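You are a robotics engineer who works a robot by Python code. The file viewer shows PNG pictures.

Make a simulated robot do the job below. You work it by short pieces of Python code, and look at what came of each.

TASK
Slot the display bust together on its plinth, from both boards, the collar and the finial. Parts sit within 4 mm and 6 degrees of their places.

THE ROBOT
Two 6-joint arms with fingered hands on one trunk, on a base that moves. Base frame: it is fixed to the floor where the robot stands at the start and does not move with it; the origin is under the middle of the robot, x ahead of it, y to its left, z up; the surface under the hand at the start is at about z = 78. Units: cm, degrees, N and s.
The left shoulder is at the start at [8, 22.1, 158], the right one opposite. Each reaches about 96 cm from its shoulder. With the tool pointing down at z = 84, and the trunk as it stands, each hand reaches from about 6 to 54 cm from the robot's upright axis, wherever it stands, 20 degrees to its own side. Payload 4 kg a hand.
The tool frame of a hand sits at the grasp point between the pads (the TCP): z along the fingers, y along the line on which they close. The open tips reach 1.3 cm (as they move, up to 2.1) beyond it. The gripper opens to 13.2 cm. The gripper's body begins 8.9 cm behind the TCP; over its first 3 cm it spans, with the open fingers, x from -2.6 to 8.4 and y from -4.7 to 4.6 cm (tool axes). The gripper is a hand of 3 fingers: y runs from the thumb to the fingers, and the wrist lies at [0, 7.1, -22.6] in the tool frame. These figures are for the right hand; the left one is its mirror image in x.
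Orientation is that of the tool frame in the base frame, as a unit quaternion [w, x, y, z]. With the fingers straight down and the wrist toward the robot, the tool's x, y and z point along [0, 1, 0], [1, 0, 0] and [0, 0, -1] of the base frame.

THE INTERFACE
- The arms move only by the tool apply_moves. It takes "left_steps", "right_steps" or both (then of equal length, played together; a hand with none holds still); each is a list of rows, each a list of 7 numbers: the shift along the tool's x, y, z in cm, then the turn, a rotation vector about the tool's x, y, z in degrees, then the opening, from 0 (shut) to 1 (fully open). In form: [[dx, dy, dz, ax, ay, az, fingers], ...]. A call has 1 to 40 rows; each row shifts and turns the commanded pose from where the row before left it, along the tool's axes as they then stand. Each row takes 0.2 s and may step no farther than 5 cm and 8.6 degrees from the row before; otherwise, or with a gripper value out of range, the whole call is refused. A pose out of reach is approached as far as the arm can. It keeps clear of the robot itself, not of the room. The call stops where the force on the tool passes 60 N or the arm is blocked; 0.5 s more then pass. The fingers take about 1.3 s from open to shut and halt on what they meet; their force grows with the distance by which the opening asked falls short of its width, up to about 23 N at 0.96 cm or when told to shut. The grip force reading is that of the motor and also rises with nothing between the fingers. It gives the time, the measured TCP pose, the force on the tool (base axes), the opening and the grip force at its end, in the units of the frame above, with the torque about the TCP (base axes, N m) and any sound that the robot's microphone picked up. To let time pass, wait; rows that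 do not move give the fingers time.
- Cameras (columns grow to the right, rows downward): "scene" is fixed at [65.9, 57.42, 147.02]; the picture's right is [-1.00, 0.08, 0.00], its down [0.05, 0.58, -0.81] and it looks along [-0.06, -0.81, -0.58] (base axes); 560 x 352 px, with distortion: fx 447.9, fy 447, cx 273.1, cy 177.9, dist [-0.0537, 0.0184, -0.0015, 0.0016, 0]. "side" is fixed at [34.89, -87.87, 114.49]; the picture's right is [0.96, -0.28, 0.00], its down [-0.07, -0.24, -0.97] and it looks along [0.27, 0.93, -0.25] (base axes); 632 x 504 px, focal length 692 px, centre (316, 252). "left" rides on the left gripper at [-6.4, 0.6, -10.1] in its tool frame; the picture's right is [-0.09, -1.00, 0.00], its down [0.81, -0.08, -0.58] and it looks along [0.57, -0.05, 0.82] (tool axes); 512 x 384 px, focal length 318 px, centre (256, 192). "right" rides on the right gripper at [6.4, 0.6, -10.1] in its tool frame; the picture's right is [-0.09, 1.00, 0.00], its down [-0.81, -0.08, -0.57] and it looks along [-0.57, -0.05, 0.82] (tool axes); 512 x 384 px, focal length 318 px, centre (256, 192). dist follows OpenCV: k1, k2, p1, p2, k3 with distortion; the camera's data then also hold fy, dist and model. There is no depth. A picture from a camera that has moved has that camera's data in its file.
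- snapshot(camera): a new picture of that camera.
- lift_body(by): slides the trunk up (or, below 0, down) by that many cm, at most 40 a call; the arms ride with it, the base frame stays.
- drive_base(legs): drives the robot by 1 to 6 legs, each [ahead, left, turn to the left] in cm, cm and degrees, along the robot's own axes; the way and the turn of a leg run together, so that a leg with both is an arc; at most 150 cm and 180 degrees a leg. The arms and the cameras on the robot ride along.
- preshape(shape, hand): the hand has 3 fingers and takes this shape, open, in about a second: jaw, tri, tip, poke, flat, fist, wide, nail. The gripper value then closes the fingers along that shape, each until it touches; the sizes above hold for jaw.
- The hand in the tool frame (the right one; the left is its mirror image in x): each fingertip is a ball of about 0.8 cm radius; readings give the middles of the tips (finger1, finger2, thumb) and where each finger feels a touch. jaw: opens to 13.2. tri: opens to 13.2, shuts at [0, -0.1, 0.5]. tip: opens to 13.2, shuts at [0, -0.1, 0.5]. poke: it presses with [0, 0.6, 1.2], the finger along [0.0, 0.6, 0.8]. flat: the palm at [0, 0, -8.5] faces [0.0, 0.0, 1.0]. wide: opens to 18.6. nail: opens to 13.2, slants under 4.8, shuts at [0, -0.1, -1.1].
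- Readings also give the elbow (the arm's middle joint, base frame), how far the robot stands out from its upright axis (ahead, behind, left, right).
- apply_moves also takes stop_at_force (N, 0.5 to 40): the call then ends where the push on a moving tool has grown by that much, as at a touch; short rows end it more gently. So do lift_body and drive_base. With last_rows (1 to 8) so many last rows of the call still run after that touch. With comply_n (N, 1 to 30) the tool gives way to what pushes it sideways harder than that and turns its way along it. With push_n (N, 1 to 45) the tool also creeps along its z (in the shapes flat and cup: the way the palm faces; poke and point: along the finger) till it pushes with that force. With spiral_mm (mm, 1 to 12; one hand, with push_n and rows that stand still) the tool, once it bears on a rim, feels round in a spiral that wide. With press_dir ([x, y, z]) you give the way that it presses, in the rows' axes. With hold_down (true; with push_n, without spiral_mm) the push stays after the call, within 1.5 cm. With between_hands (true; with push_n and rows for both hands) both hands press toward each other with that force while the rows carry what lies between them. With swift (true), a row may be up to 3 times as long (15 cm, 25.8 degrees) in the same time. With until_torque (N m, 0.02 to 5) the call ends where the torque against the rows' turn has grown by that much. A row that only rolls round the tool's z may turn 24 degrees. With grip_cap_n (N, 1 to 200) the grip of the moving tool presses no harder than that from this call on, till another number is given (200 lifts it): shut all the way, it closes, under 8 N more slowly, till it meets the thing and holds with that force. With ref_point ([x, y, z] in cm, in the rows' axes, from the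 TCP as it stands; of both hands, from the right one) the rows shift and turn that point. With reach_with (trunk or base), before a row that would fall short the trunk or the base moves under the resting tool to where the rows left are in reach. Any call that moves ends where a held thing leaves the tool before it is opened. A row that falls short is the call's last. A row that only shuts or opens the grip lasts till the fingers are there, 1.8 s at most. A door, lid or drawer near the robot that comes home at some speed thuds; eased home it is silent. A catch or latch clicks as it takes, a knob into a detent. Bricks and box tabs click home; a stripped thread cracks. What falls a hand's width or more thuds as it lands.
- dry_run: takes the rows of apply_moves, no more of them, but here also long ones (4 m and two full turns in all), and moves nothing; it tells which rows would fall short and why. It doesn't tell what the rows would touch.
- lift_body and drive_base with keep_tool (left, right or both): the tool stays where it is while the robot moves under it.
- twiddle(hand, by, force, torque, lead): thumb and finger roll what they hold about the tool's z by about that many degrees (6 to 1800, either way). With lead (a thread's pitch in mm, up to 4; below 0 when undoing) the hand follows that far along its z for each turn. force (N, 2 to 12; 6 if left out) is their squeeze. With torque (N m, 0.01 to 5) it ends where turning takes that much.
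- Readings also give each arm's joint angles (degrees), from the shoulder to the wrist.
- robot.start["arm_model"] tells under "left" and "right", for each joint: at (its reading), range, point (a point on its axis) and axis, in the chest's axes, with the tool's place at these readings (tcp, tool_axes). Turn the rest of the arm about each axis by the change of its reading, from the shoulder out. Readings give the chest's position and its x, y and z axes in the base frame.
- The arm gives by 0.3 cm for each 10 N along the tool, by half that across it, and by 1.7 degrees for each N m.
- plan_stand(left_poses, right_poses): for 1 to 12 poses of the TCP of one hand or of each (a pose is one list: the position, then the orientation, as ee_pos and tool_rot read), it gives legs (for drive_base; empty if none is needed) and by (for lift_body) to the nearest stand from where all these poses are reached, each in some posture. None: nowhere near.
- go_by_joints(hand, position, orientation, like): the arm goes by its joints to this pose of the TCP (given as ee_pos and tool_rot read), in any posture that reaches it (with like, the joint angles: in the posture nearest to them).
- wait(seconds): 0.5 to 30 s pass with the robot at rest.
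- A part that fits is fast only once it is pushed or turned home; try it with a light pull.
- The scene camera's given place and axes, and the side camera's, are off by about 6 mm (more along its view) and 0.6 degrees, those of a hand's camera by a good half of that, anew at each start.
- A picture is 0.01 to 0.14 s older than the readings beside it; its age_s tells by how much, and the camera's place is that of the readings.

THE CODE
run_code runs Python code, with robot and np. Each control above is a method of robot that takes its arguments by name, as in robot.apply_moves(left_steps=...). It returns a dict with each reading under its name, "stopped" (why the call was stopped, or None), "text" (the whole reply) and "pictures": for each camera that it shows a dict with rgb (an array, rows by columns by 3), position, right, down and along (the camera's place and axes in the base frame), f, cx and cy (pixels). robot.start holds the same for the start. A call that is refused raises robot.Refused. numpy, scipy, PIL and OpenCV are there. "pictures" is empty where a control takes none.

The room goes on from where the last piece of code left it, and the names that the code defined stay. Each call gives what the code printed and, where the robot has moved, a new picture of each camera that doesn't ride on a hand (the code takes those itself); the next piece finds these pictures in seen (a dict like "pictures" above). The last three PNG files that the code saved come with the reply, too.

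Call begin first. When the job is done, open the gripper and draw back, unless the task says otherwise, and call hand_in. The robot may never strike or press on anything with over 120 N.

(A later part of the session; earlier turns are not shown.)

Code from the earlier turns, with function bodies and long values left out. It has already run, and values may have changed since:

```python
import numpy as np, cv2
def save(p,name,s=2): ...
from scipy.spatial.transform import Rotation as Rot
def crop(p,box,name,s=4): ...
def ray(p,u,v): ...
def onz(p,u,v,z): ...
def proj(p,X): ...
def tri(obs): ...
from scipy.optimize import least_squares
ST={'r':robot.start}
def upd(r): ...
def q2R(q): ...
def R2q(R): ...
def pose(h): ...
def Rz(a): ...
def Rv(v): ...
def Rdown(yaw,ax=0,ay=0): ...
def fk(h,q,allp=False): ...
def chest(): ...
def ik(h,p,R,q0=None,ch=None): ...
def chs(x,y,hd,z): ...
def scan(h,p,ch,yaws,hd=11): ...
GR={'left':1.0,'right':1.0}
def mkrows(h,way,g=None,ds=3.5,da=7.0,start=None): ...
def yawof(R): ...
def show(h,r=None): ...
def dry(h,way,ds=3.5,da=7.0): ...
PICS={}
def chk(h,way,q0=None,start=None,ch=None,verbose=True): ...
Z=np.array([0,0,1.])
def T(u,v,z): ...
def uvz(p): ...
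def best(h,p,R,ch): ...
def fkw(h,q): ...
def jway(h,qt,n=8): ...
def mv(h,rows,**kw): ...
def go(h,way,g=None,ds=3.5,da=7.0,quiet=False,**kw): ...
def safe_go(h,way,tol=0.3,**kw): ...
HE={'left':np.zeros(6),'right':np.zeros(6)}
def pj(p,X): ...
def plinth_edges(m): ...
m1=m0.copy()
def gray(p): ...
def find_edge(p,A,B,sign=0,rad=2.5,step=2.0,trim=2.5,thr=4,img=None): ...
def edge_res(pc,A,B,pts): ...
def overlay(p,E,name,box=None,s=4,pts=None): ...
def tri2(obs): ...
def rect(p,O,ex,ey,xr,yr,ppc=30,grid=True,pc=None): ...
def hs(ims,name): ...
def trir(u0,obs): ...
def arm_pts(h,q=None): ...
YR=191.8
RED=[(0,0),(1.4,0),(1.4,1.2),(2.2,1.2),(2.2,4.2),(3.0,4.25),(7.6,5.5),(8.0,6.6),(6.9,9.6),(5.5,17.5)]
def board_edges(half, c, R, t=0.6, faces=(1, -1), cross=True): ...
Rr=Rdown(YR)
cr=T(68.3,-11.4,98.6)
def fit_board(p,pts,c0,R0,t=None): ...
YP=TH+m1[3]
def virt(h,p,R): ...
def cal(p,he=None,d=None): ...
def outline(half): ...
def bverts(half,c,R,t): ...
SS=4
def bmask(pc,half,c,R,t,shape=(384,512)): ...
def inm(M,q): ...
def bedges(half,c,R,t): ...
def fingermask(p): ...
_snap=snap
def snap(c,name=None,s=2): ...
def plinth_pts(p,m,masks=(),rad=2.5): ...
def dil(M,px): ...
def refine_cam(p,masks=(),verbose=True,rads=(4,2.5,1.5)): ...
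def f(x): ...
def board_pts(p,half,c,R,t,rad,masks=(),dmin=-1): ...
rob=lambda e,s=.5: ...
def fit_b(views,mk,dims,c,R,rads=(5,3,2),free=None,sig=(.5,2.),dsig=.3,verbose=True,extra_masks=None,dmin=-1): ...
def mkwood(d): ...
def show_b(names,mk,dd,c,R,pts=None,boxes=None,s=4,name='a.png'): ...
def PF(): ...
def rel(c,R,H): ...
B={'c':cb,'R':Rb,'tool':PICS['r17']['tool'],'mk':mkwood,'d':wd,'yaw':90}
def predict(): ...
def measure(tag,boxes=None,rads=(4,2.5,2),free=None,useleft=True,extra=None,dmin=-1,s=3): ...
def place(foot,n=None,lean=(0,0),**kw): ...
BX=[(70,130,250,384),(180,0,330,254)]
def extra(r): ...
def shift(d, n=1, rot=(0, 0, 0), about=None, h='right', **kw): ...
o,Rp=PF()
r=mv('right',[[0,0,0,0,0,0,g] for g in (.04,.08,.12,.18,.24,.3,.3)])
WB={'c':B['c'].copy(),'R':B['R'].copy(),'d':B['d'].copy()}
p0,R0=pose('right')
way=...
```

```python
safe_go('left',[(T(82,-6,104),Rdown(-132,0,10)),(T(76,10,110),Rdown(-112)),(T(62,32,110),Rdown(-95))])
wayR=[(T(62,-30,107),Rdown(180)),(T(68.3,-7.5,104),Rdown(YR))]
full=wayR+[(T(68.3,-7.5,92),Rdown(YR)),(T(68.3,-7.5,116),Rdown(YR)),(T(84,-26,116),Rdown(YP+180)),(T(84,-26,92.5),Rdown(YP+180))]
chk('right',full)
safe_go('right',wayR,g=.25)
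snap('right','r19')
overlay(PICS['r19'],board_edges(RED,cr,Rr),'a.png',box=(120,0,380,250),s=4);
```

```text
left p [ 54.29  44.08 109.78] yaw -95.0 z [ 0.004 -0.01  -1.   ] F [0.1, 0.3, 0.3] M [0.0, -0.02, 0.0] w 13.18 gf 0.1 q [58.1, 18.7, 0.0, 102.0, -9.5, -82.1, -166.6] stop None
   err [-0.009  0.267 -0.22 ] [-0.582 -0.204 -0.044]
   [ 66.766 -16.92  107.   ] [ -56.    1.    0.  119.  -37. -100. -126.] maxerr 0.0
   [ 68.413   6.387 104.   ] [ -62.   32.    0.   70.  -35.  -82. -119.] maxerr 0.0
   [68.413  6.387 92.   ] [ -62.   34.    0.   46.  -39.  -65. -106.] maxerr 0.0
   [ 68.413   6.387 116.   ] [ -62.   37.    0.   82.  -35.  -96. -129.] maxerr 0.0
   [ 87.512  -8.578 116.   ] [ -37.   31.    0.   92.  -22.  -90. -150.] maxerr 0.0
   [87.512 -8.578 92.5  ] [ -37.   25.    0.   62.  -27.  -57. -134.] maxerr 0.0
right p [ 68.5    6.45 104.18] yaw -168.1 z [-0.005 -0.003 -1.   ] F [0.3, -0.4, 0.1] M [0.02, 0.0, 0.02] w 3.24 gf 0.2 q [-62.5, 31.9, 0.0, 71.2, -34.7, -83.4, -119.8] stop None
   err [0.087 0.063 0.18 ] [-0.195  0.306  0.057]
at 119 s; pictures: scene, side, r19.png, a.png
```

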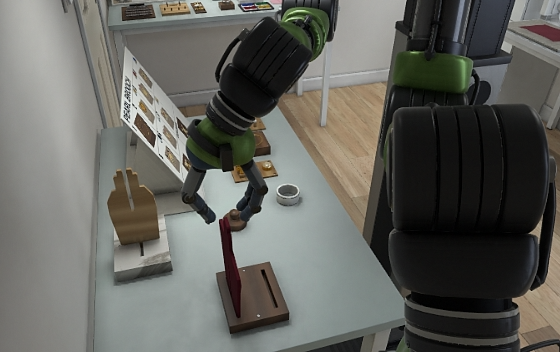

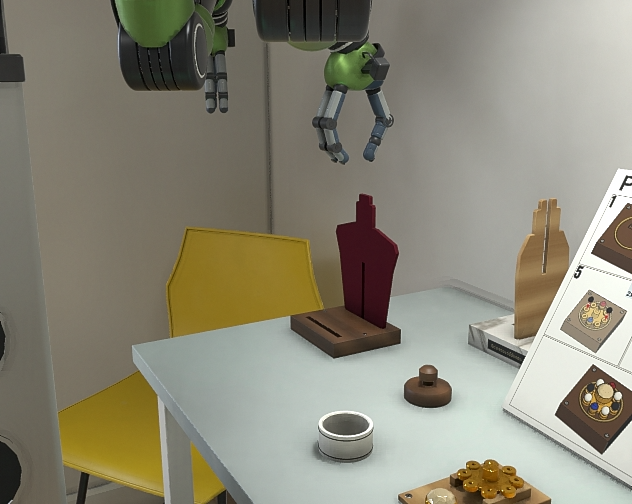

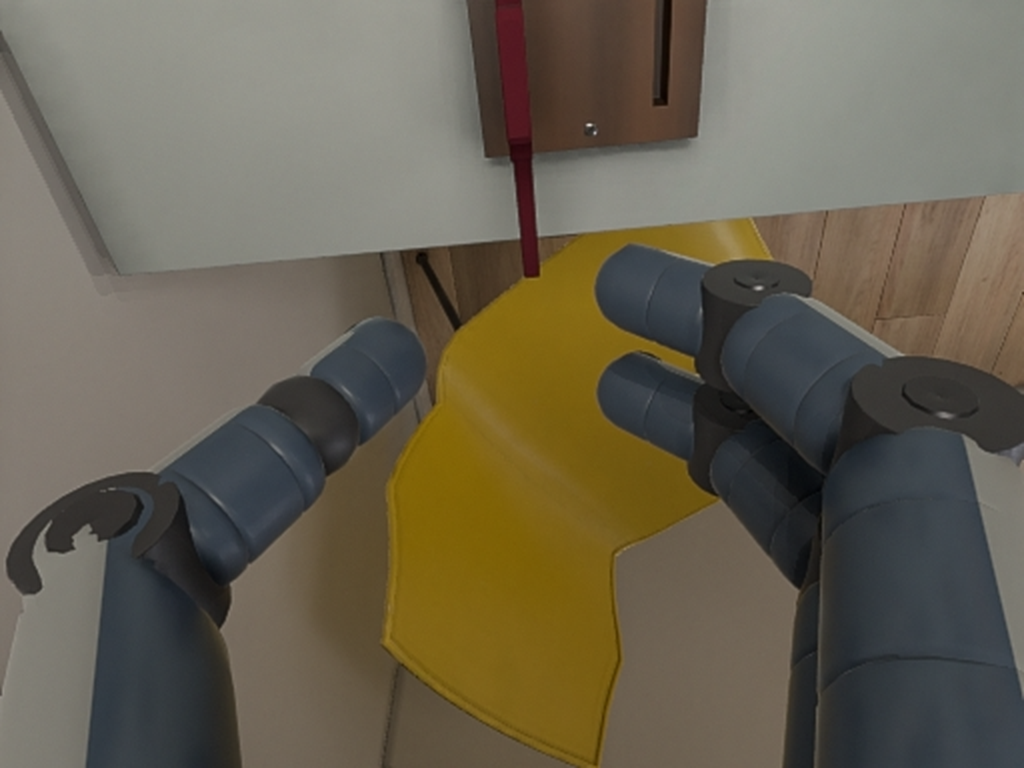

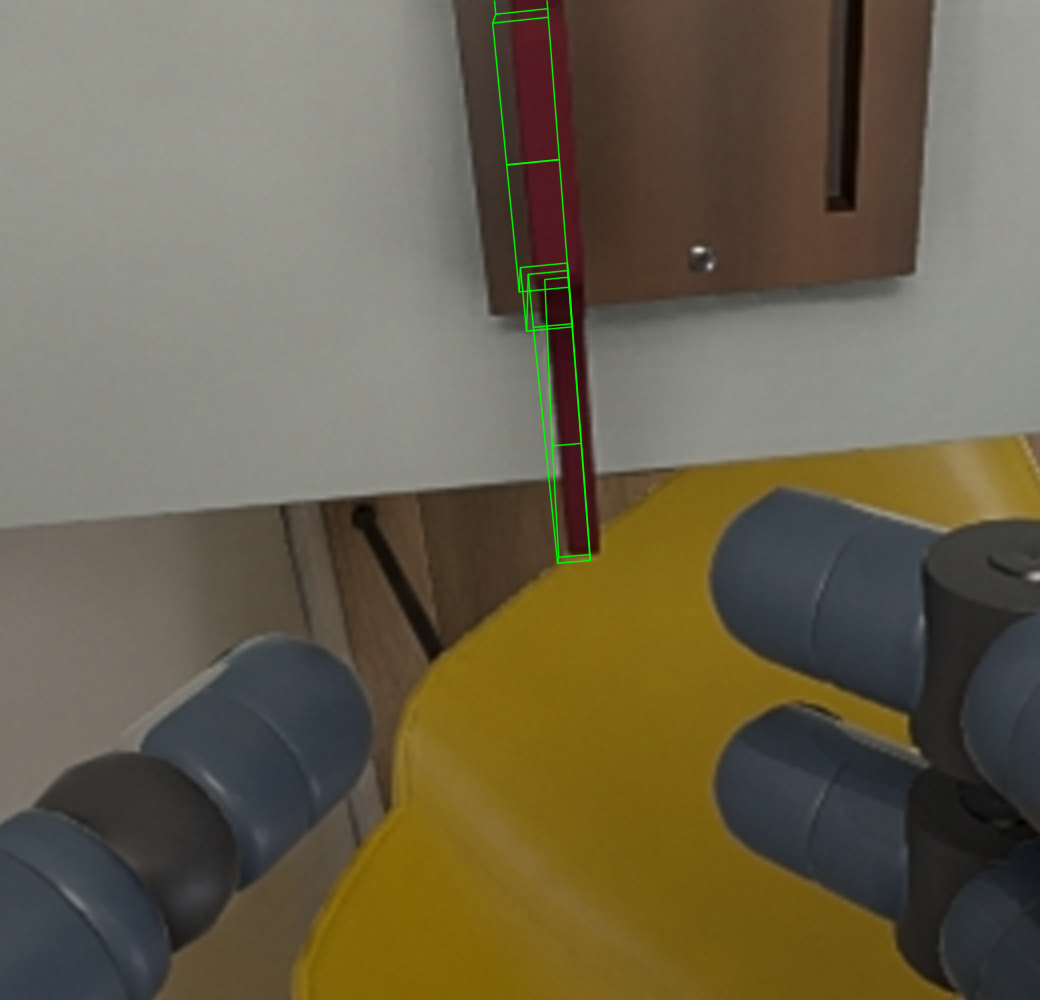

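```python
r=go('right',[(T(68.15,-7.5,103),Rdown(YR)),(T(68.15,-7.5,92.2),Rdown(YR))],ds=1.0,stop_at_force=4)
snap('right','r20'); crop(snap('side'),(280,100,440,360),'a.png',4)
```

```text
right p [68.54  6.37 92.47] yaw -168.2 z [ 0.004  0.005 -1.   ] F [-0.5, 0.0, 0.0] M [-0.02, 0.01, 0.0] w 3.24 gf 0.1 q [-62.9, 32.8, 0.0, 49.7, -38.7, -66.5, -106.5] stop None
   err [0.274 0.013 0.27 ] [ 0.267 -0.217 -0.032]
at 125 s; pictures: scene, side, r20.png, a.png
```

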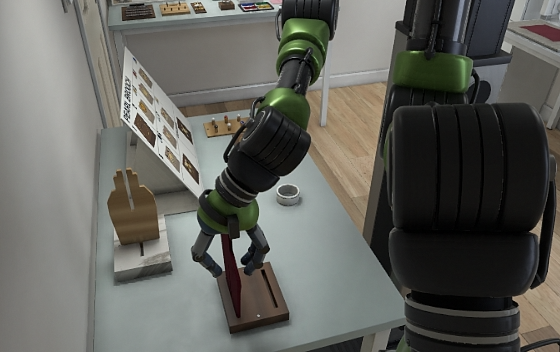

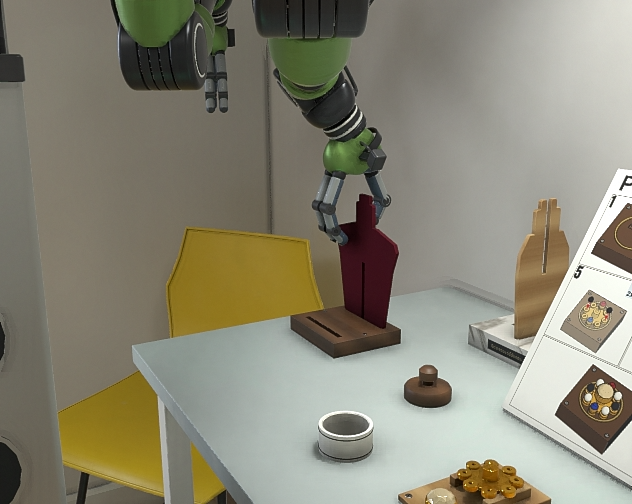

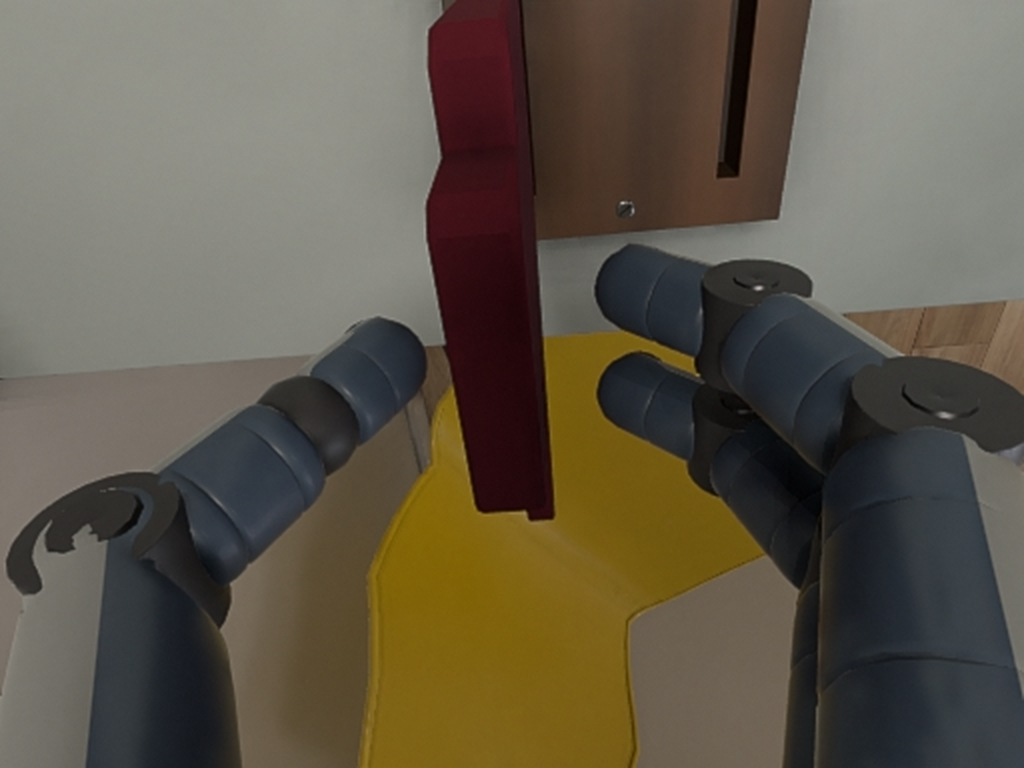

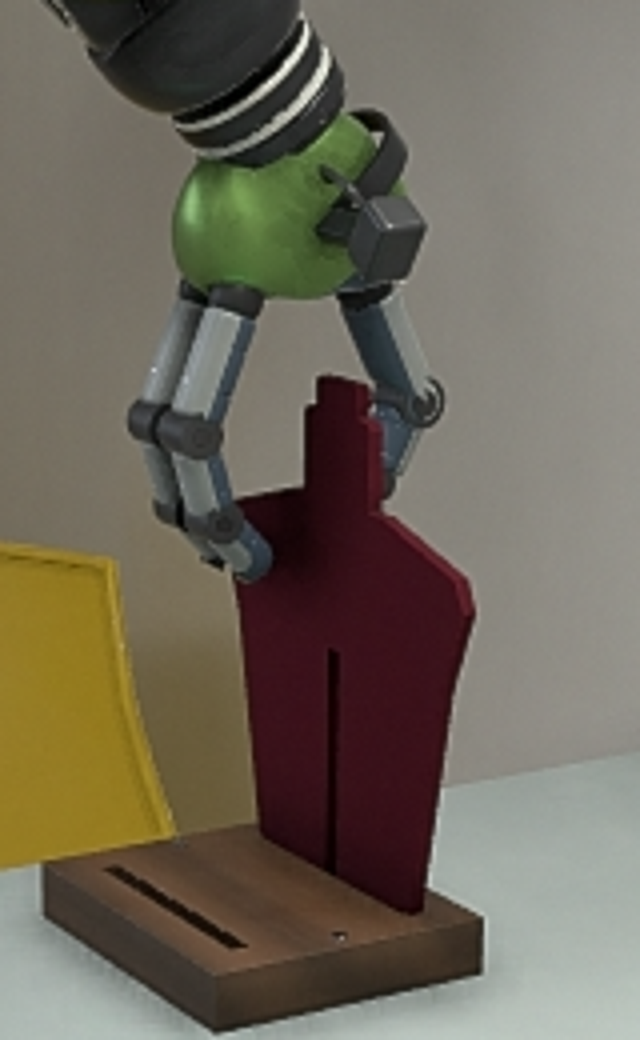

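```python
mv('right',[[0,0,0.2,0,0,0,.25]]*2,stop_at_force=4)
r=mv('right',[[0,0,0,0,0,0,g] for g in (.2,.15,.1,.06,0)]+[[0,0,0,0,0,0,0]]*3); GR['right']=0
show('right'); print(r['right_fingertips'],r.get('right_touch'))
snap('right','r21')
r=mv('right',[[0,0,-.5,0,0,0,0]]*6+[[0,0,-1,0,0,0,0]]*2,stop_at_force=8)
show('right')
r=upd(robot.wait(seconds=1)); extra(r)
snap('right','r22'); crop(snap('side'),(280,60,440,360),'a.png',4)
```

```text
! right_mean force: [-0.11, -0.08, 0.05]
right p [68.41  6.47 91.78] yaw -168.2 z [ 0.004  0.005 -1.   ] F [0.1, -0.2, 0.7] M [0.01, 0.06, -0.03] w 1.03 gf 22.8 q [-62.8, 33.2, 0.0, 48.2, -39.0, -65.6, -105.7] stop None
[[1.22, 1.01, 0.42], [-1.2, 1.04, 0.31], [-0.01, -0.72, 0.07]] [[1.22, 0.43, 0.41], [-1.21, 0.37, 0.27], [-0.05, -0.21, 0.1]]
right p [68.41  6.4  96.91] yaw -168.2 z [ 0.004  0.005 -1.   ] F [0.1, -0.2, -0.5] M [-0.02, -0.02, -0.03] w 1.03 gf 22.9 q [-62.8, 30.9, 0.0, 60.7, -36.7, -73.6, -112.3] stop None
   ! right_mean force: [-0.13, -0.1, -0.8]
at 132 s; pictures: scene, side, r21.png, r22.png, a.png
```

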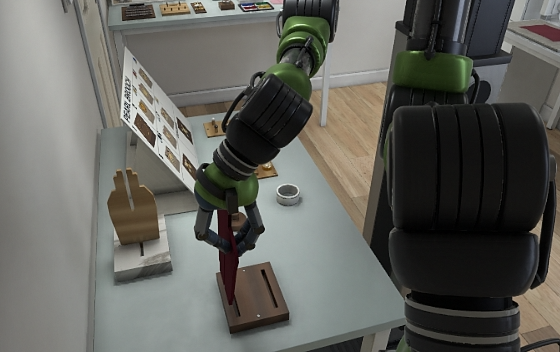

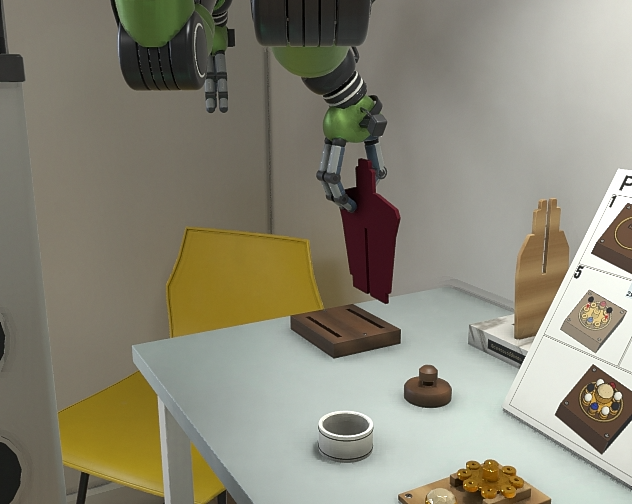

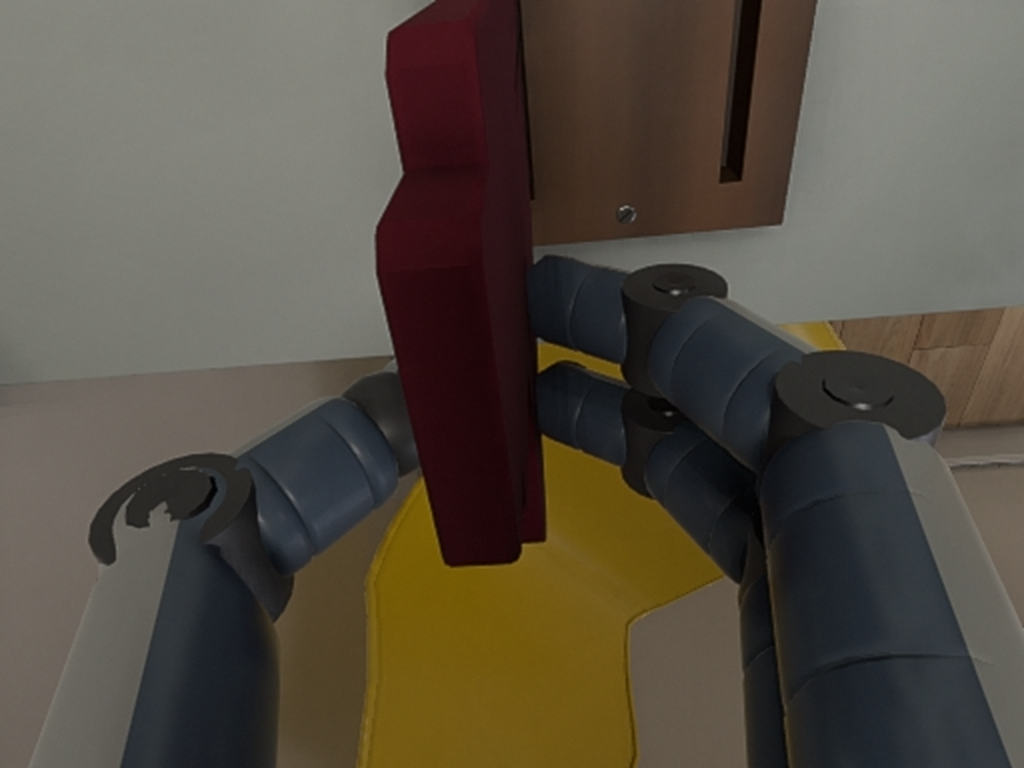

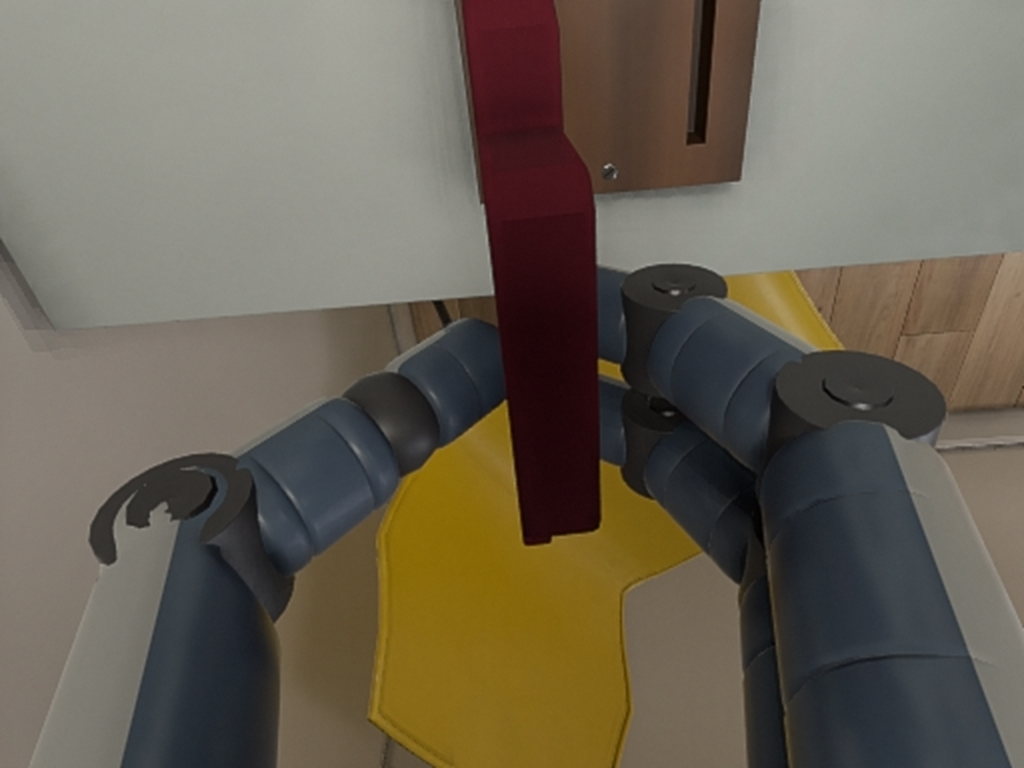

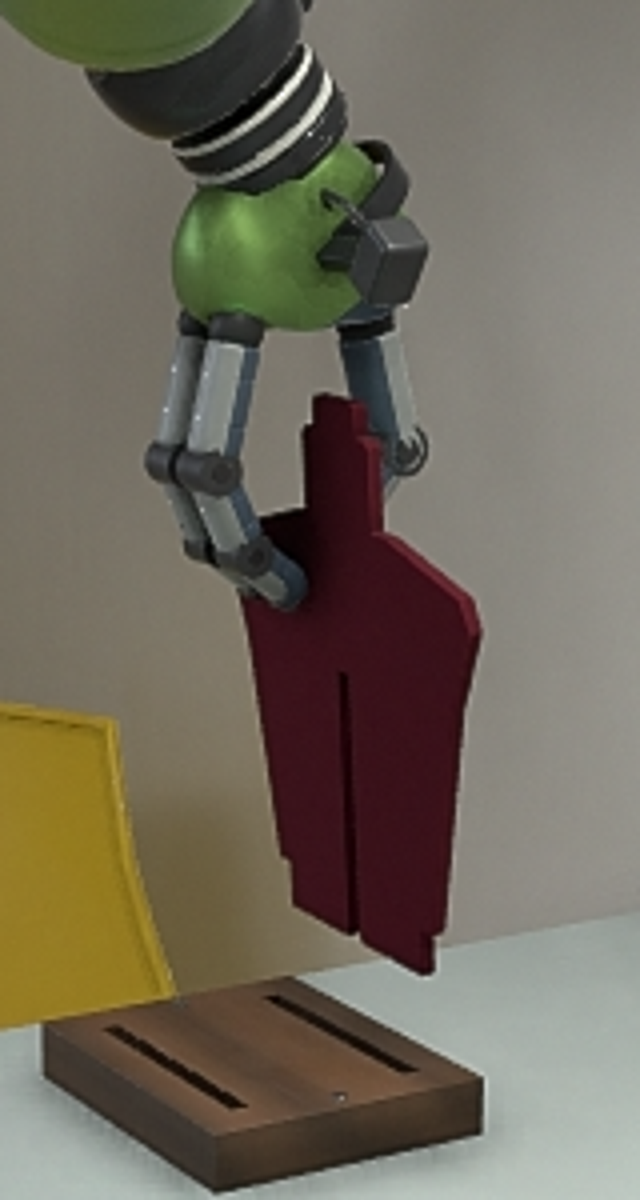

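```python
Rt=Rdown(YP+180,-4,0)
safe_go('right',[(T(68.3,-7.5,110),Rdown(YR)),(T(74,-15,117),Rdown(YR,-2)),(T(83.9,-26.05,116.5),Rt)],ds=2,da=3)
snap('right','r23')
print(arm_pts('right'))
for uv_,yaw,ay in [((74,-19,97),-120,25),((73,-20,96),-115,35),((72,-19,95),-118,40),((74,-18,96),-125,40)]:
    way=[(T(76,10,110),Rdown(-112)),(T(74,-4,102),Rdown(-120,0,15)),(T(*uv_),Rdown(yaw,0,ay))]
    w,q=chk('left',way,verbose=False); pc=virt('left',*way[-1])
    print(uv_,yaw,ay,round(w,1),q.round(0),arm_pts('left',q),uvz(pc['position']),pj(pc,np.array([T(84,-30,81),T(84,-30,99.5),T(84,-30,110)])).round(0).tolist())
```

```text
right p [ 87.35  -8.6  116.29] yaw -167.6 z [-0.068 -0.017 -0.998] F [-0.6, 0.1, -1.2] M [0.04, 0.03, -0.02] w 1.0 gf 23.2 q [-36.8, 32.8, 0.0, 91.8, -20.3, -93.8, -151.0] stop None
   err [-0.074  0.047 -0.21 ] [-0.133 -0.02   0.108]
[array([ 53.494, -44.167, 123.229]), array([ 77.762, -26.011, 139.517])]
(74, -19, 97) -120 25 0.0 [  -8.  -16.    0.  115.  -24.  -60. -110.] [array([ 28.166, -13.144, 115.485]), array([ 62.182, -17.958, 117.451])] [ 66.01  -12.206 103.59 ] [[228.0, 120.0], [210.0, 307.0], [193.0, 494.0]]
(73, -20, 96) -115 35 0.0 [ -9. -22.   0. 115. -29. -50. -94.] [array([ 24.495, -12.392, 116.345]), array([ 58.401, -17.962, 114.484])] [ 63.657 -13.341 100.669] [[231.0, 90.0], [214.0, 286.0], [201.0, 447.0]]
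(72, -19, 95) -118 40 0.0 [  -3.  -25.    0.  113.  -22.  -37. -101.] [array([ 22.285, -13.422, 117.007]), array([ 56.324, -15.205, 112.287])] [ 62.739 -11.63   98.651] [[237.0, 89.0], [223.0, 282.0], [213.0, 425.0]]
(74, -18, 96) -125 40 0.0 [   4.  -21.    0.  113.   -3.  -37. -125.] [array([ 24.712, -14.799, 116.258]), array([ 58.905, -12.32 , 113.288])] [65.706 -9.556 99.651] [[237.0, 76.0], [222.0, 270.0], [211.0, 414.0]]
at 137 s; pictures: scene, side, r23.png
```

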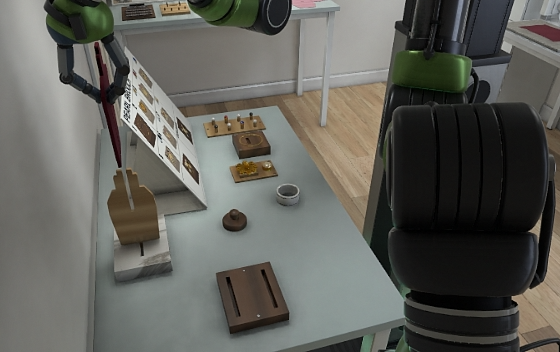

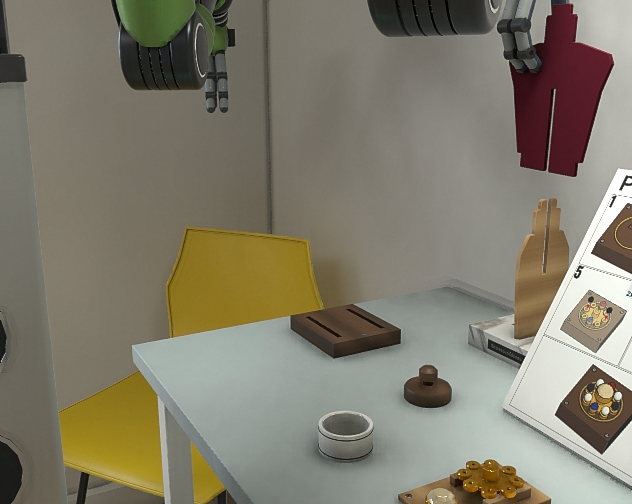

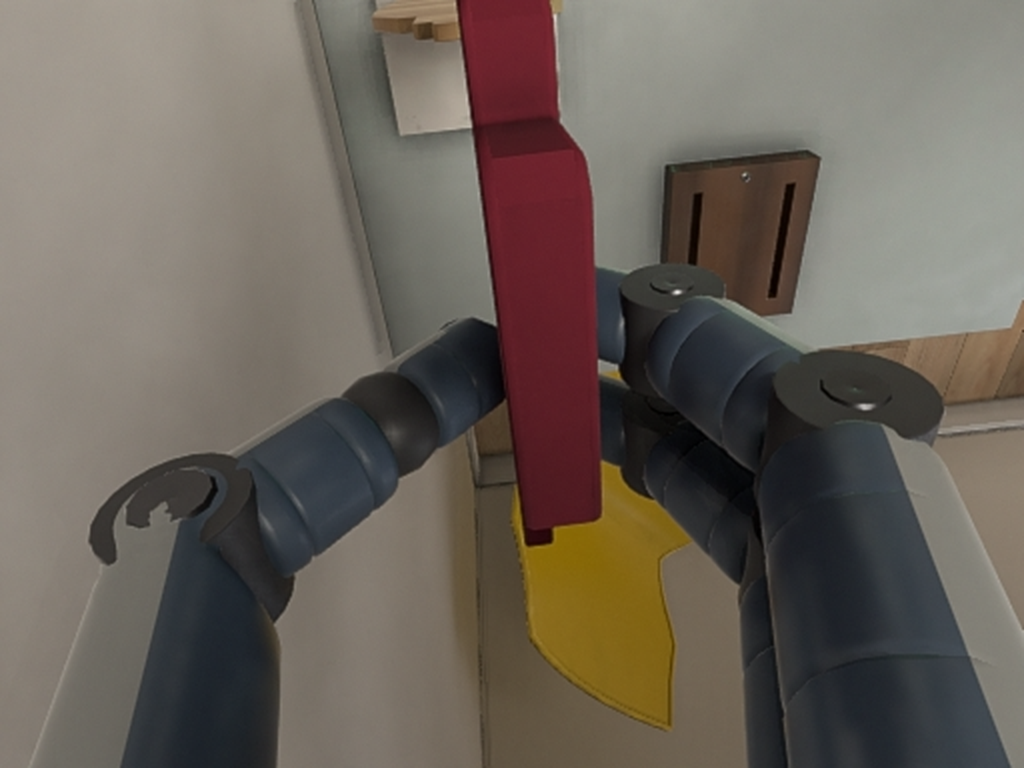

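```python
wayL=[(T(74,10,108),Rdown(-112)),(T(75,-4,102),Rdown(-120,0,18)),(T(74.5,-18,97),Rdown(-122,0,40))]
rr=robot.dry_run(left_steps=mkrows('left',wayL)); print(rr['text'][:300])
if 'every row' in rr['text']:
    go('left',wayL)
    snap('left','l9'); snap('right','r24');
```

```text
every row is in reach
left fingertips at the last pose, as now bent (base frame): [[72.0, -8.6, 95.7], [73.5, -9.6, 97.2], [80.6, 3.6, 96.5]]
left p [76.6  -2.61 96.78] yaw -122.0 z [ 0.545 -0.342 -0.765] F [0.2, 0.5, 0.6] M [0.01, 0.0, -0.01] w 13.18 gf 0.0 q [2.8, -21.9, 0.0, 114.5, -8.0, -38.9, -117.5] stop None
   err [ 0.002  0.042 -0.22 ] [-0.086 -0.013 -0.032]
at 141 s; pictures: scene, side, l9.png, r24.png
```

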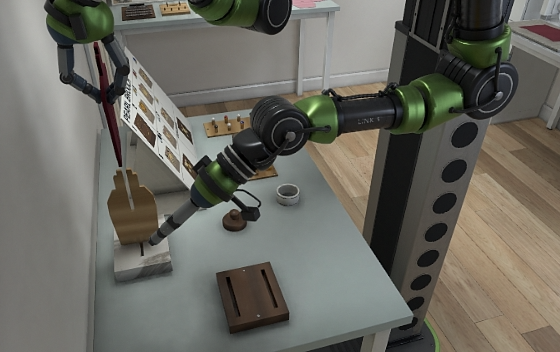

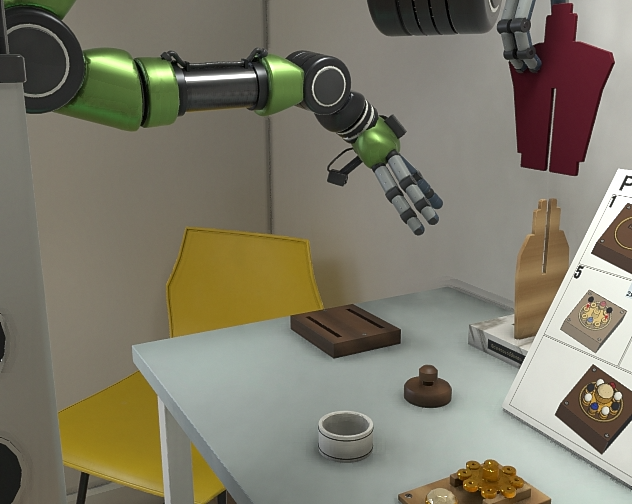

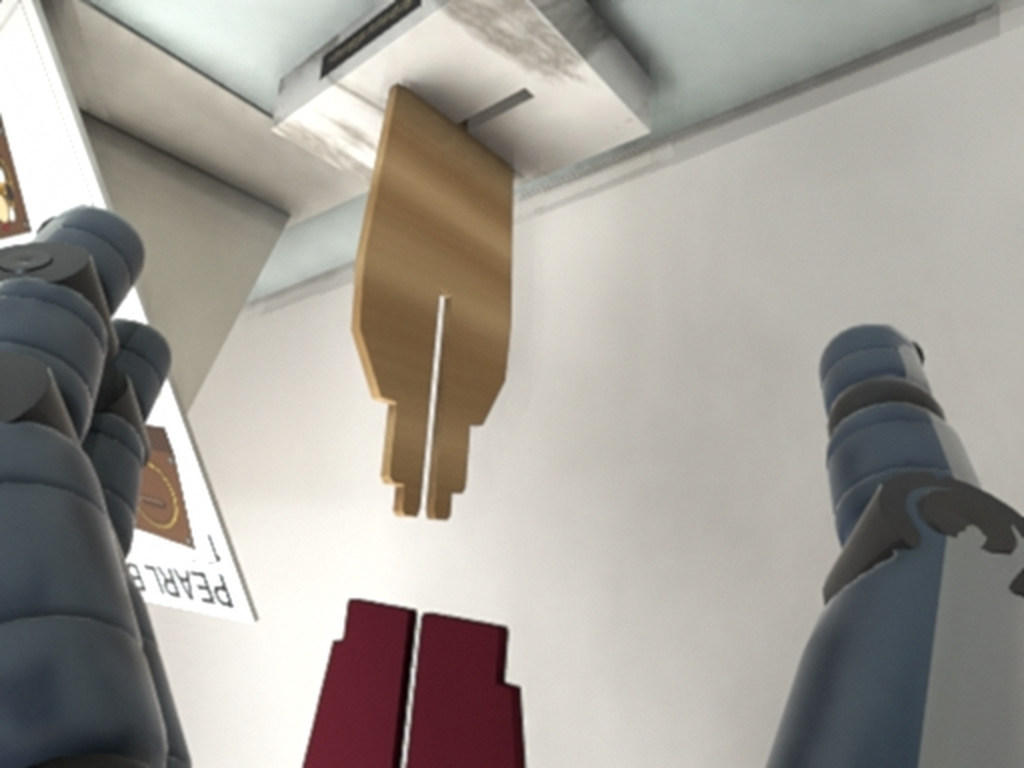

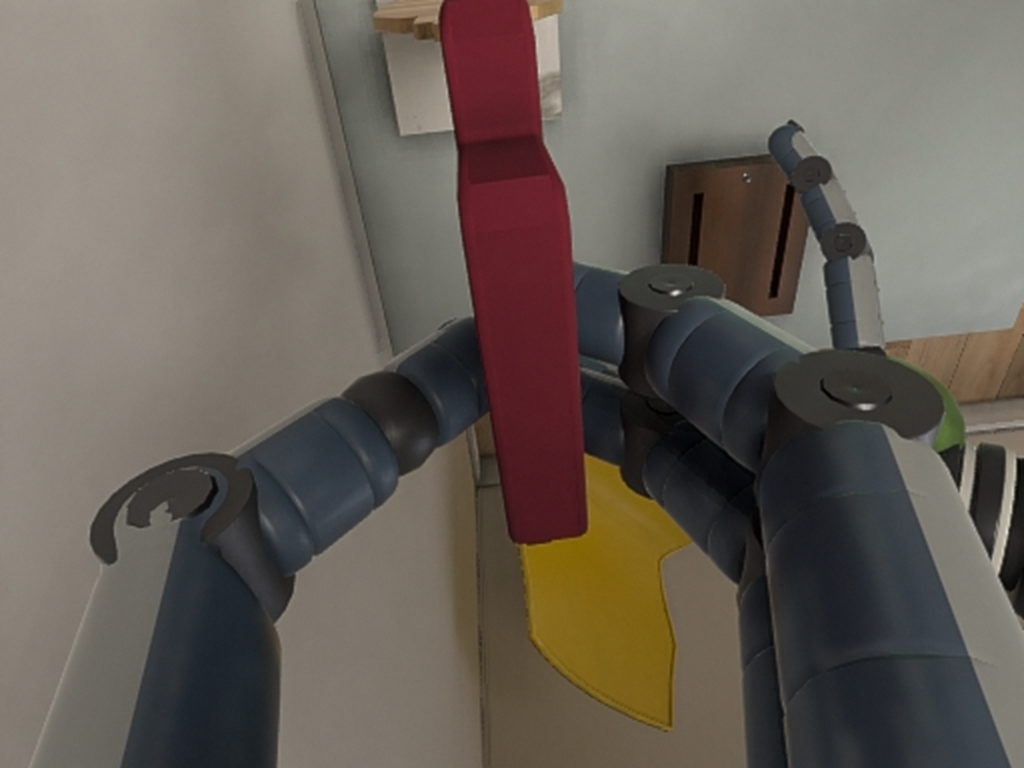

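```python
def redtrack(p):
    im=p['rgb'].astype(float); m=(im[...,0]>1.6*im[...,1])&(im[...,0]>30)
    out=[]
    for row in (30,110,200,250):
        j=np.where(m[row,180:340])[0]; out.append((int(j.min()+180),int(j.max()+180)) if len(j) else None)
    j=np.where(m[:,280])[0]
    return out,int(j.max()) if len(j) else None
for n in ('r22','r23','r24'): print(n,redtrack(PICS[n]))
for i in range(6):
    r=upd(robot.wait(seconds=.7)); p=snap('right'); print(r['time_s'],redtrack(p),r['right_fingertips'],r['right_width'],r['right_finger_force'])
```

```text
r22 ([(234, 280), (244, 296), (254, 298), (259, 299)], 265)
r23 ([(232, 277), (243, 295), (254, 300), (260, 300)], 262)
r24 ([(222, 267), (230, 284), (244, 290), (252, 292)], 269)
142.1 ([(222, 267), (230, 284), (244, 290), (252, 292)], 269) [[1.17, 0.95, 0.27], [-1.22, 1.05, 0.41], [0.09, -0.77, 0.23]] 0.97 23.2
142.8 ([(222, 267), (230, 284), (244, 290), (252, 292)], 269) [[1.17, 0.95, 0.27], [-1.22, 1.05, 0.41], [0.09, -0.77, 0.23]] 0.97 23.0
143.5 ([(222, 267), (230, 284), (244, 290), (252, 292)], 269) [[1.17, 0.95, 0.27], [-1.22, 1.05, 0.41], [0.09, -0.77, 0.23]] 0.97 22.9
144.2 ([(222, 267), (230, 284), (244, 290), (252, 292)], 269) [[1.17, 0.95, 0.27], [-1.22, 1.05, 0.41], [0.09, -0.77, 0.23]] 0.97 23.4
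144.9 ([(222, 267), (230, 284), (244, 290), (252, 292)], 269) [[1.17, 0.95, 0.27], [-1.22, 1.05, 0.41], [0.09, -0.77, 0.23]] 0.97 22.9
145.6 ([(222, 267), (230, 284), (244, 290), (252, 292)], 269) [[1.17, 0.95, 0.27], [-1.22, 1.05, 0.41], [0.09, -0.77, 0.23]] 0.97 23.2
at 146 s; pictures: scene, side
```

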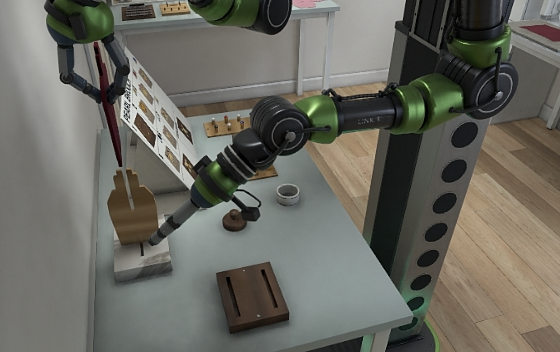

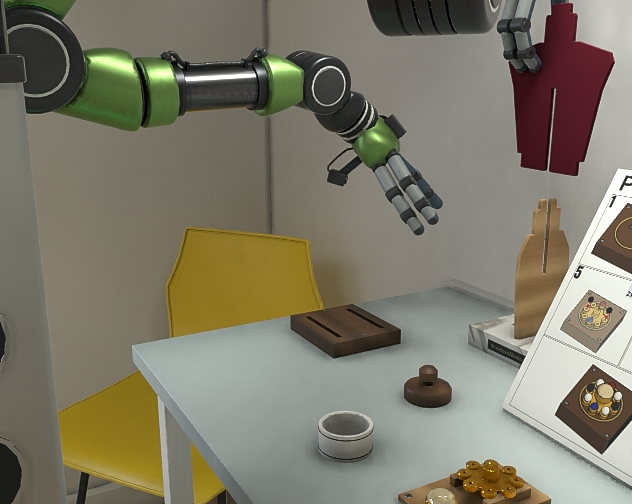

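```python
HE['side']=np.zeros(6)
def mkred(d):
    t,sw,sd,s1,d1,s2,d2,s3,d3,s4,d4,s5,d5,s8,d8,s6,d6,s7,d7=d
    return [(0,0),(s1,0),(s1,d1),(s2,d1),(s2,d2),(s3,d3),(s4,d4),(s5,d5),(s8,d8),(s6,d6),(s7,d6),(s7,d7),(sw,d7),(sw,sd),(0,sd)],t
rd=np.array([.575,.385,9.8,1.3,1.07,2.2,4.27,3.0,4.35,7.6,5.5,8.0,6.6,6.9,9.6,5.2,18.38,4.47,20.12])
def shp(p): return p['rgb'].shape[:2]
def occl(p):
    H,W=shp(p); M=np.zeros((H*SS,W*SS),np.uint8)
    if p['cam']=='side':
        cv2.fillPoly(M,[np.array([(614,166),(640,166),(640,510),(490,510),(498,409)])*SS],1)
    else: M=fingermask(p)
    # the working hand
    if B.get('held',True) and p['cam']!='right':
        p0,R0=pose('right'); pc=cal(p)
        for tip in ST['r']['right_fingertips']:
            tip=np.array(tip); sg=np.sign(tip[1])
            for a,b in (([0,0,0],[0,sg*2.8,-4.3]),([0,sg*2.8,-4.3],[0,sg*1.5,-9])):
                for k in np.linspace(0,1,8):
                    X=p0+R0@(tip+np.array(a)*(1-k)+np.array(b)*k); z=(X-pc['position'])@pc['along']
                    if z>3: cv2.circle(M,tuple((pj(pc,X)[0]*SS).astype(int)),int(1.45*p['f']/z*SS),1,-1)
    return M
def sil_pts(p,half,c,R,t,rad,Mu,Mo,zmin=None):
    pc=cal(p); M=bmask(pc,half,c,R,t,shp(p)); out=[]
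    for i,(A,B_) in enumerate(bedges(half,c,R,t)):
        if zmin is not None and min(A[2],B_[2])<zmin: continue
        a,b=pj(pc,np.array([A,B_])); L=np.linalg.norm(b-a)
        if L<3: continue
        d=(b-a)/L; n=np.array([-d[1],d[0]])
        q=find_edge(p,A,B_,rad=rad,trim=1.5,step=max(1.5,L/25),thr=8); keep=[]
        for x in q:
            x0=x-n*((x-a)@n)
            if inm(M,x0+n*.6)!=inm(M,x0-n*.6) and inm(Mu,x0+n*2.2)!=inm(Mu,x0-n*2.2) and inm(Mu,x0+n*.8)!=inm(Mu,x0-n*.8) and not inm(Mo,x0): keep.append(x)
        if keep: out.append((i,np.array(keep)))
    return out
def joint(views,c,R,rads=(4,2.5,2),free=(),wfree=(),camsig=None,wlean=.02,sig=(.5,2.),dsig=.15,use_red=True):
    free=list(free);wfree=list(wfree); nv=len(views)
    camsig=camsig or {'left':(.12,.15),'side':(.005,.005),'right':(.12,.15)}
    d0=[p.get('d',np.zeros(6)).copy() for p in views]; c0,R0=c.copy(),R.copy(); rd0=B['d'].copy(); wd0=WB['d'].copy(); wc0,wR0=WB['c'].copy(),WB['R'].copy()
    k1=6+len(free); k2=k1+1+len(wfree)
    def un(x):
        dd=rd0.copy(); dd[free]+=x[6:k1]; R=R0@Rv(x[3:6]); c=c0+R0[:,2]*15+x[:3]-R[:,2]*15
        wd_=wd0.copy(); wd_[wfree]+=x[k1+1:k2]; wR=wR0@Rv([x[k1],0,0]); wc=wc0+wR0[:,2]*19.2-wR[:,2]*19.2
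        return c,R,dd,wc,wR,wd_,[d0[i]+x[k2+6*i:k2+6*i+6] for i in range(nv)]
    x=np.zeros(k2+6*nv); PE=plinth_edges(m1); MO=[occl(p) for p in views]
    for rad in rads:
        c,R,dd,wc,wR,wd_,ds=un(x); data=[]
        for p,d,Mo in zip(views,ds,MO):
            p['d']=d; pc=cal(p); hr,tr=mkred(dd); hw,tw=mkwood(wd_)
            Mu=bmask(pc,hw,wc,wR,tw,shp(p))
            if use_red: Mu=Mu|bmask(pc,hr,c,R,tr,shp(p))
            data.append((sil_pts(p,hr,c,R,tr,rad,Mu,Mo,m1[2]-.15) if use_red else [],sil_pts(p,hw,wc,wR,tw,rad,Mu,Mo,m1[2]-.15),plinth_pts(p,m1,[dil(Mu,3),Mo],min(rad,3))))
        def f(x,raw=False):
            c,R,dd,wc,wR,wd_,ds=un(x); hr,tr=mkred(dd); hw,tw=mkwood(wd_); Es=(bedges(hr,c,R,tr),bedges(hw,wc,wR,tw),PE); es=[]
            for p,d,dat in zip(views,ds,data):
                pc=cal(p,None,d)
                for E,pp in zip(Es,dat): es.append(np.concatenate([edge_res(pc,*E[i],q) for i,q in pp]) if pp else np.zeros(0))
            if raw: return es
            pr=[x[:3]/sig[0],x[3:6]/sig[1],x[6:k1]/dsig,x[k1:k1+1]/wlean,x[k1+1:k2]/dsig]
            for i,p in enumerate(views): s_=camsig[p['cam']]; pr+=[x[k2+6*i:k2+6*i+3]/s_[0],x[k2+6*i+3:k2+6*i+6]/s_[1]]
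            return np.r_[rob(np.concatenate(es),max(.5,rad/4))*.7,np.concatenate(pr)]
        x=least_squares(f,x,max_nfev=15).x
    c,R,dd,wc,wR,wd_,ds=un(x)
    for p,d in zip(views,ds): p['d']=d
    print('n/med',[(len(e),float(np.median(np.abs(e)).round(2)) if len(e) else 0) for e in f(x,True)],[d.round(2).tolist() for d in ds])
    return c,R,dd,wc,wR,wd_,[np.vstack([q for pp in dat for i,q in pp]) for dat in data]
def showj(views,c,R,dd,wc,wR,wd_,pts=None,boxes=None,ss=(3,3),name='a.png'):
    hr,tr=mkred(dd); hw,tw=mkwood(wd_); E=bedges(hr,c,R,tr)+bedges(hw,wc,wR,tw)+plinth_edges(m1)
    hs([overlay(p,E,None,box=boxes[k],s=ss[k],pts=None if pts is None else pts[k]) for k,p in enumerate(views)],name)
p0,R0=pose('right')
Rb=R0@Rv([3.5,-1,0]); cb=p0+R0@np.array([4.0,.55,-6.7])
B.update(mk=mkred,d=rd.copy(),yaw=180,c=cb,R=Rb,tool=pose('right'))
pl=snap('left'); ps=snap('side')
BJ=[(120,0,340,384),(460,0,632,380)]
showj([pl,ps],cb,Rb,rd,WB['c'],WB['R'],WB['d'],boxes=BJ)
```

```text
Traceback (most recent call last):
  File "code55", line 73, in <module>
    pl=snap('left'); ps=snap('side')
                        ~~~~^^^^^^^^
  File "code39", line 37, in snap
    if c in HE: p['tips']=ST['r'][c+'_fingertips']
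                          ~~~~~~~^^^^^^^^^^^^^^^^^
KeyError: 'side_fingertips'
at 146 s; pictures: none, as the robot has not moved
```

```python
def snap(c,name=None,s=2):
    p=_snap(c,name,s)
    if c in ('left','right'): p['tips']=ST['r'][c+'_fingertips']
    return p
pl=snap('left'); ps=snap('side')
BJ=[(120,0,340,384),(460,0,632,380)]
showj([pl,ps],cb,Rb,rd,WB['c'],WB['R'],WB['d'],boxes=BJ)
```

```text
at 146 s; pictures: a.png
```

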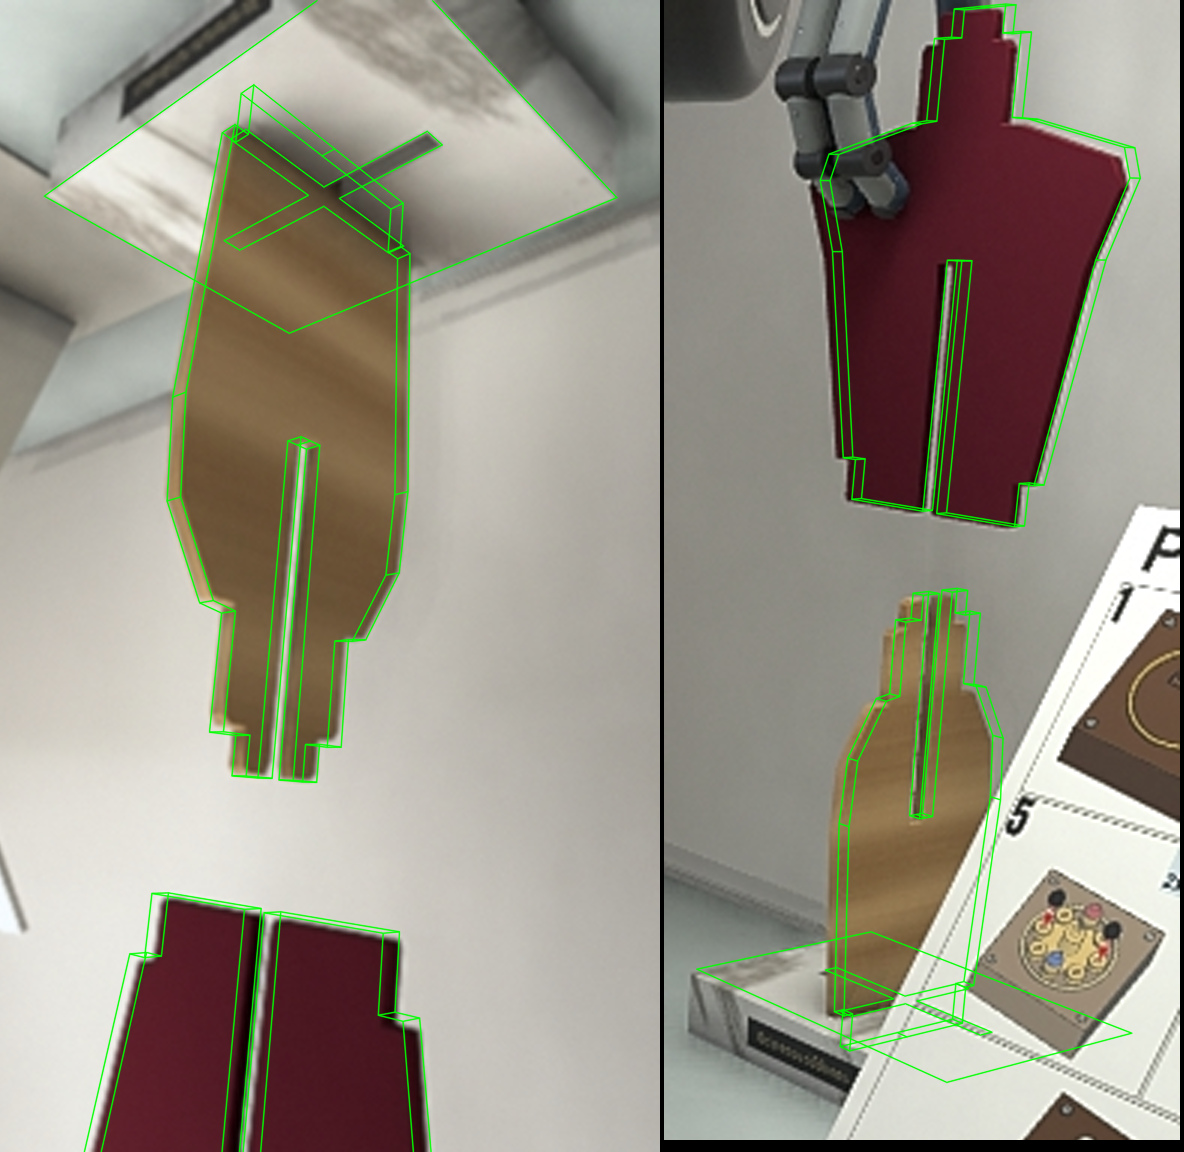

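```python
sp=[(T(59.24,-17.88,78.2),(334.5,358.25)),(T(59.25,-17.85,80.17),(334.25,343.75)),(T(70.17,-17.8,80.19),(400.75,329.5)),(T(70.17,-17.8,78.18),(400.75,343.5)),(T(59.38,-4.86,80.15),(290.5,316)),(plinth_edges(m1)[3][0],(468.5,324.5)),(T(68.52,-40.23,78.34),(502.5,408)),(T(83.37,-40.52,104.67),(618.3,168.5)),(WB['c'],(547,199))]
def f(d):
    pc=cal(ps,None,d); return np.r_[np.concatenate([(pj(pc,X)[0]-uv) for X,uv in sp]),d[:3]/.6*.7,d[3:]/.6*.7]
s=least_squares(f,np.zeros(6)); print(s.x,s.fun.round(1)); ps['d']=s.x
c,R,dd,wc,wR,wd_,pts=joint([pl,ps],cb,Rb,rads=(4,3,2,2),free=range(1,19),wfree=range(1,15),camsig={'left':(.12,.15),'side':(.15,.15)})
print(dd);print(wd_); rel(c,R,dd[-1]); rel(wc,wR,wd_[-1]); print('in tool',R0.T@(c-p0),np.degrees(Rot.from_matrix(R0.T@R).as_rotvec()))
showj([pl,ps],c,R,dd,wc,wR,wd_,pts,boxes=BJ)
```

```text
[-0.517 -0.478  0.122  0.302  0.174 -0.448] [-0.7 -0.4 -0.5  0.3 -0.1  0.4 -0.4 -0.3  1.1 -0.1 -0.2 -0.2  0.5  0.5 -0.6 -0.3  0.9  0.  -0.6 -0.6  0.1  0.4  0.2 -0.5]
n/med [(104, 0.06), (263, 0.09), (123, 0.17), (189, 0.07), (102, 0.19), (25, 0.18)] [[-0.02, 0.04, 0.11, -0.13, 0.22, 0.1], [-0.49, -0.55, 0.21, 0.26, 0.11, -0.38]]
[ 0.575  0.413  9.815  1.332  1.044  2.148  4.263  2.991  4.329  7.47   5.613  7.962  6.664  6.79   9.615  5.141 18.29   4.427 20.095]
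[ 0.574  0.426  9.979  1.34   1.209  2.15   4.233  2.956  4.399  4.346  6.883  4.559  9.742  3.942 18.39   3.464 20.118]
foot rel plinth [ 0.008  0.352 22.073] down [ 0.007  0.019 -1.   ] s [ 0.02  -1.    -0.019]
foot rel plinth [ 0.01   0.022 -1.676] down [-0.002  0.001 -1.   ] s [-1.     0.002  0.002]
in tool [ 4.101  0.517 -6.923] [ 4.349 -1.266 -1.084]
at 146 s; pictures: a.png
```

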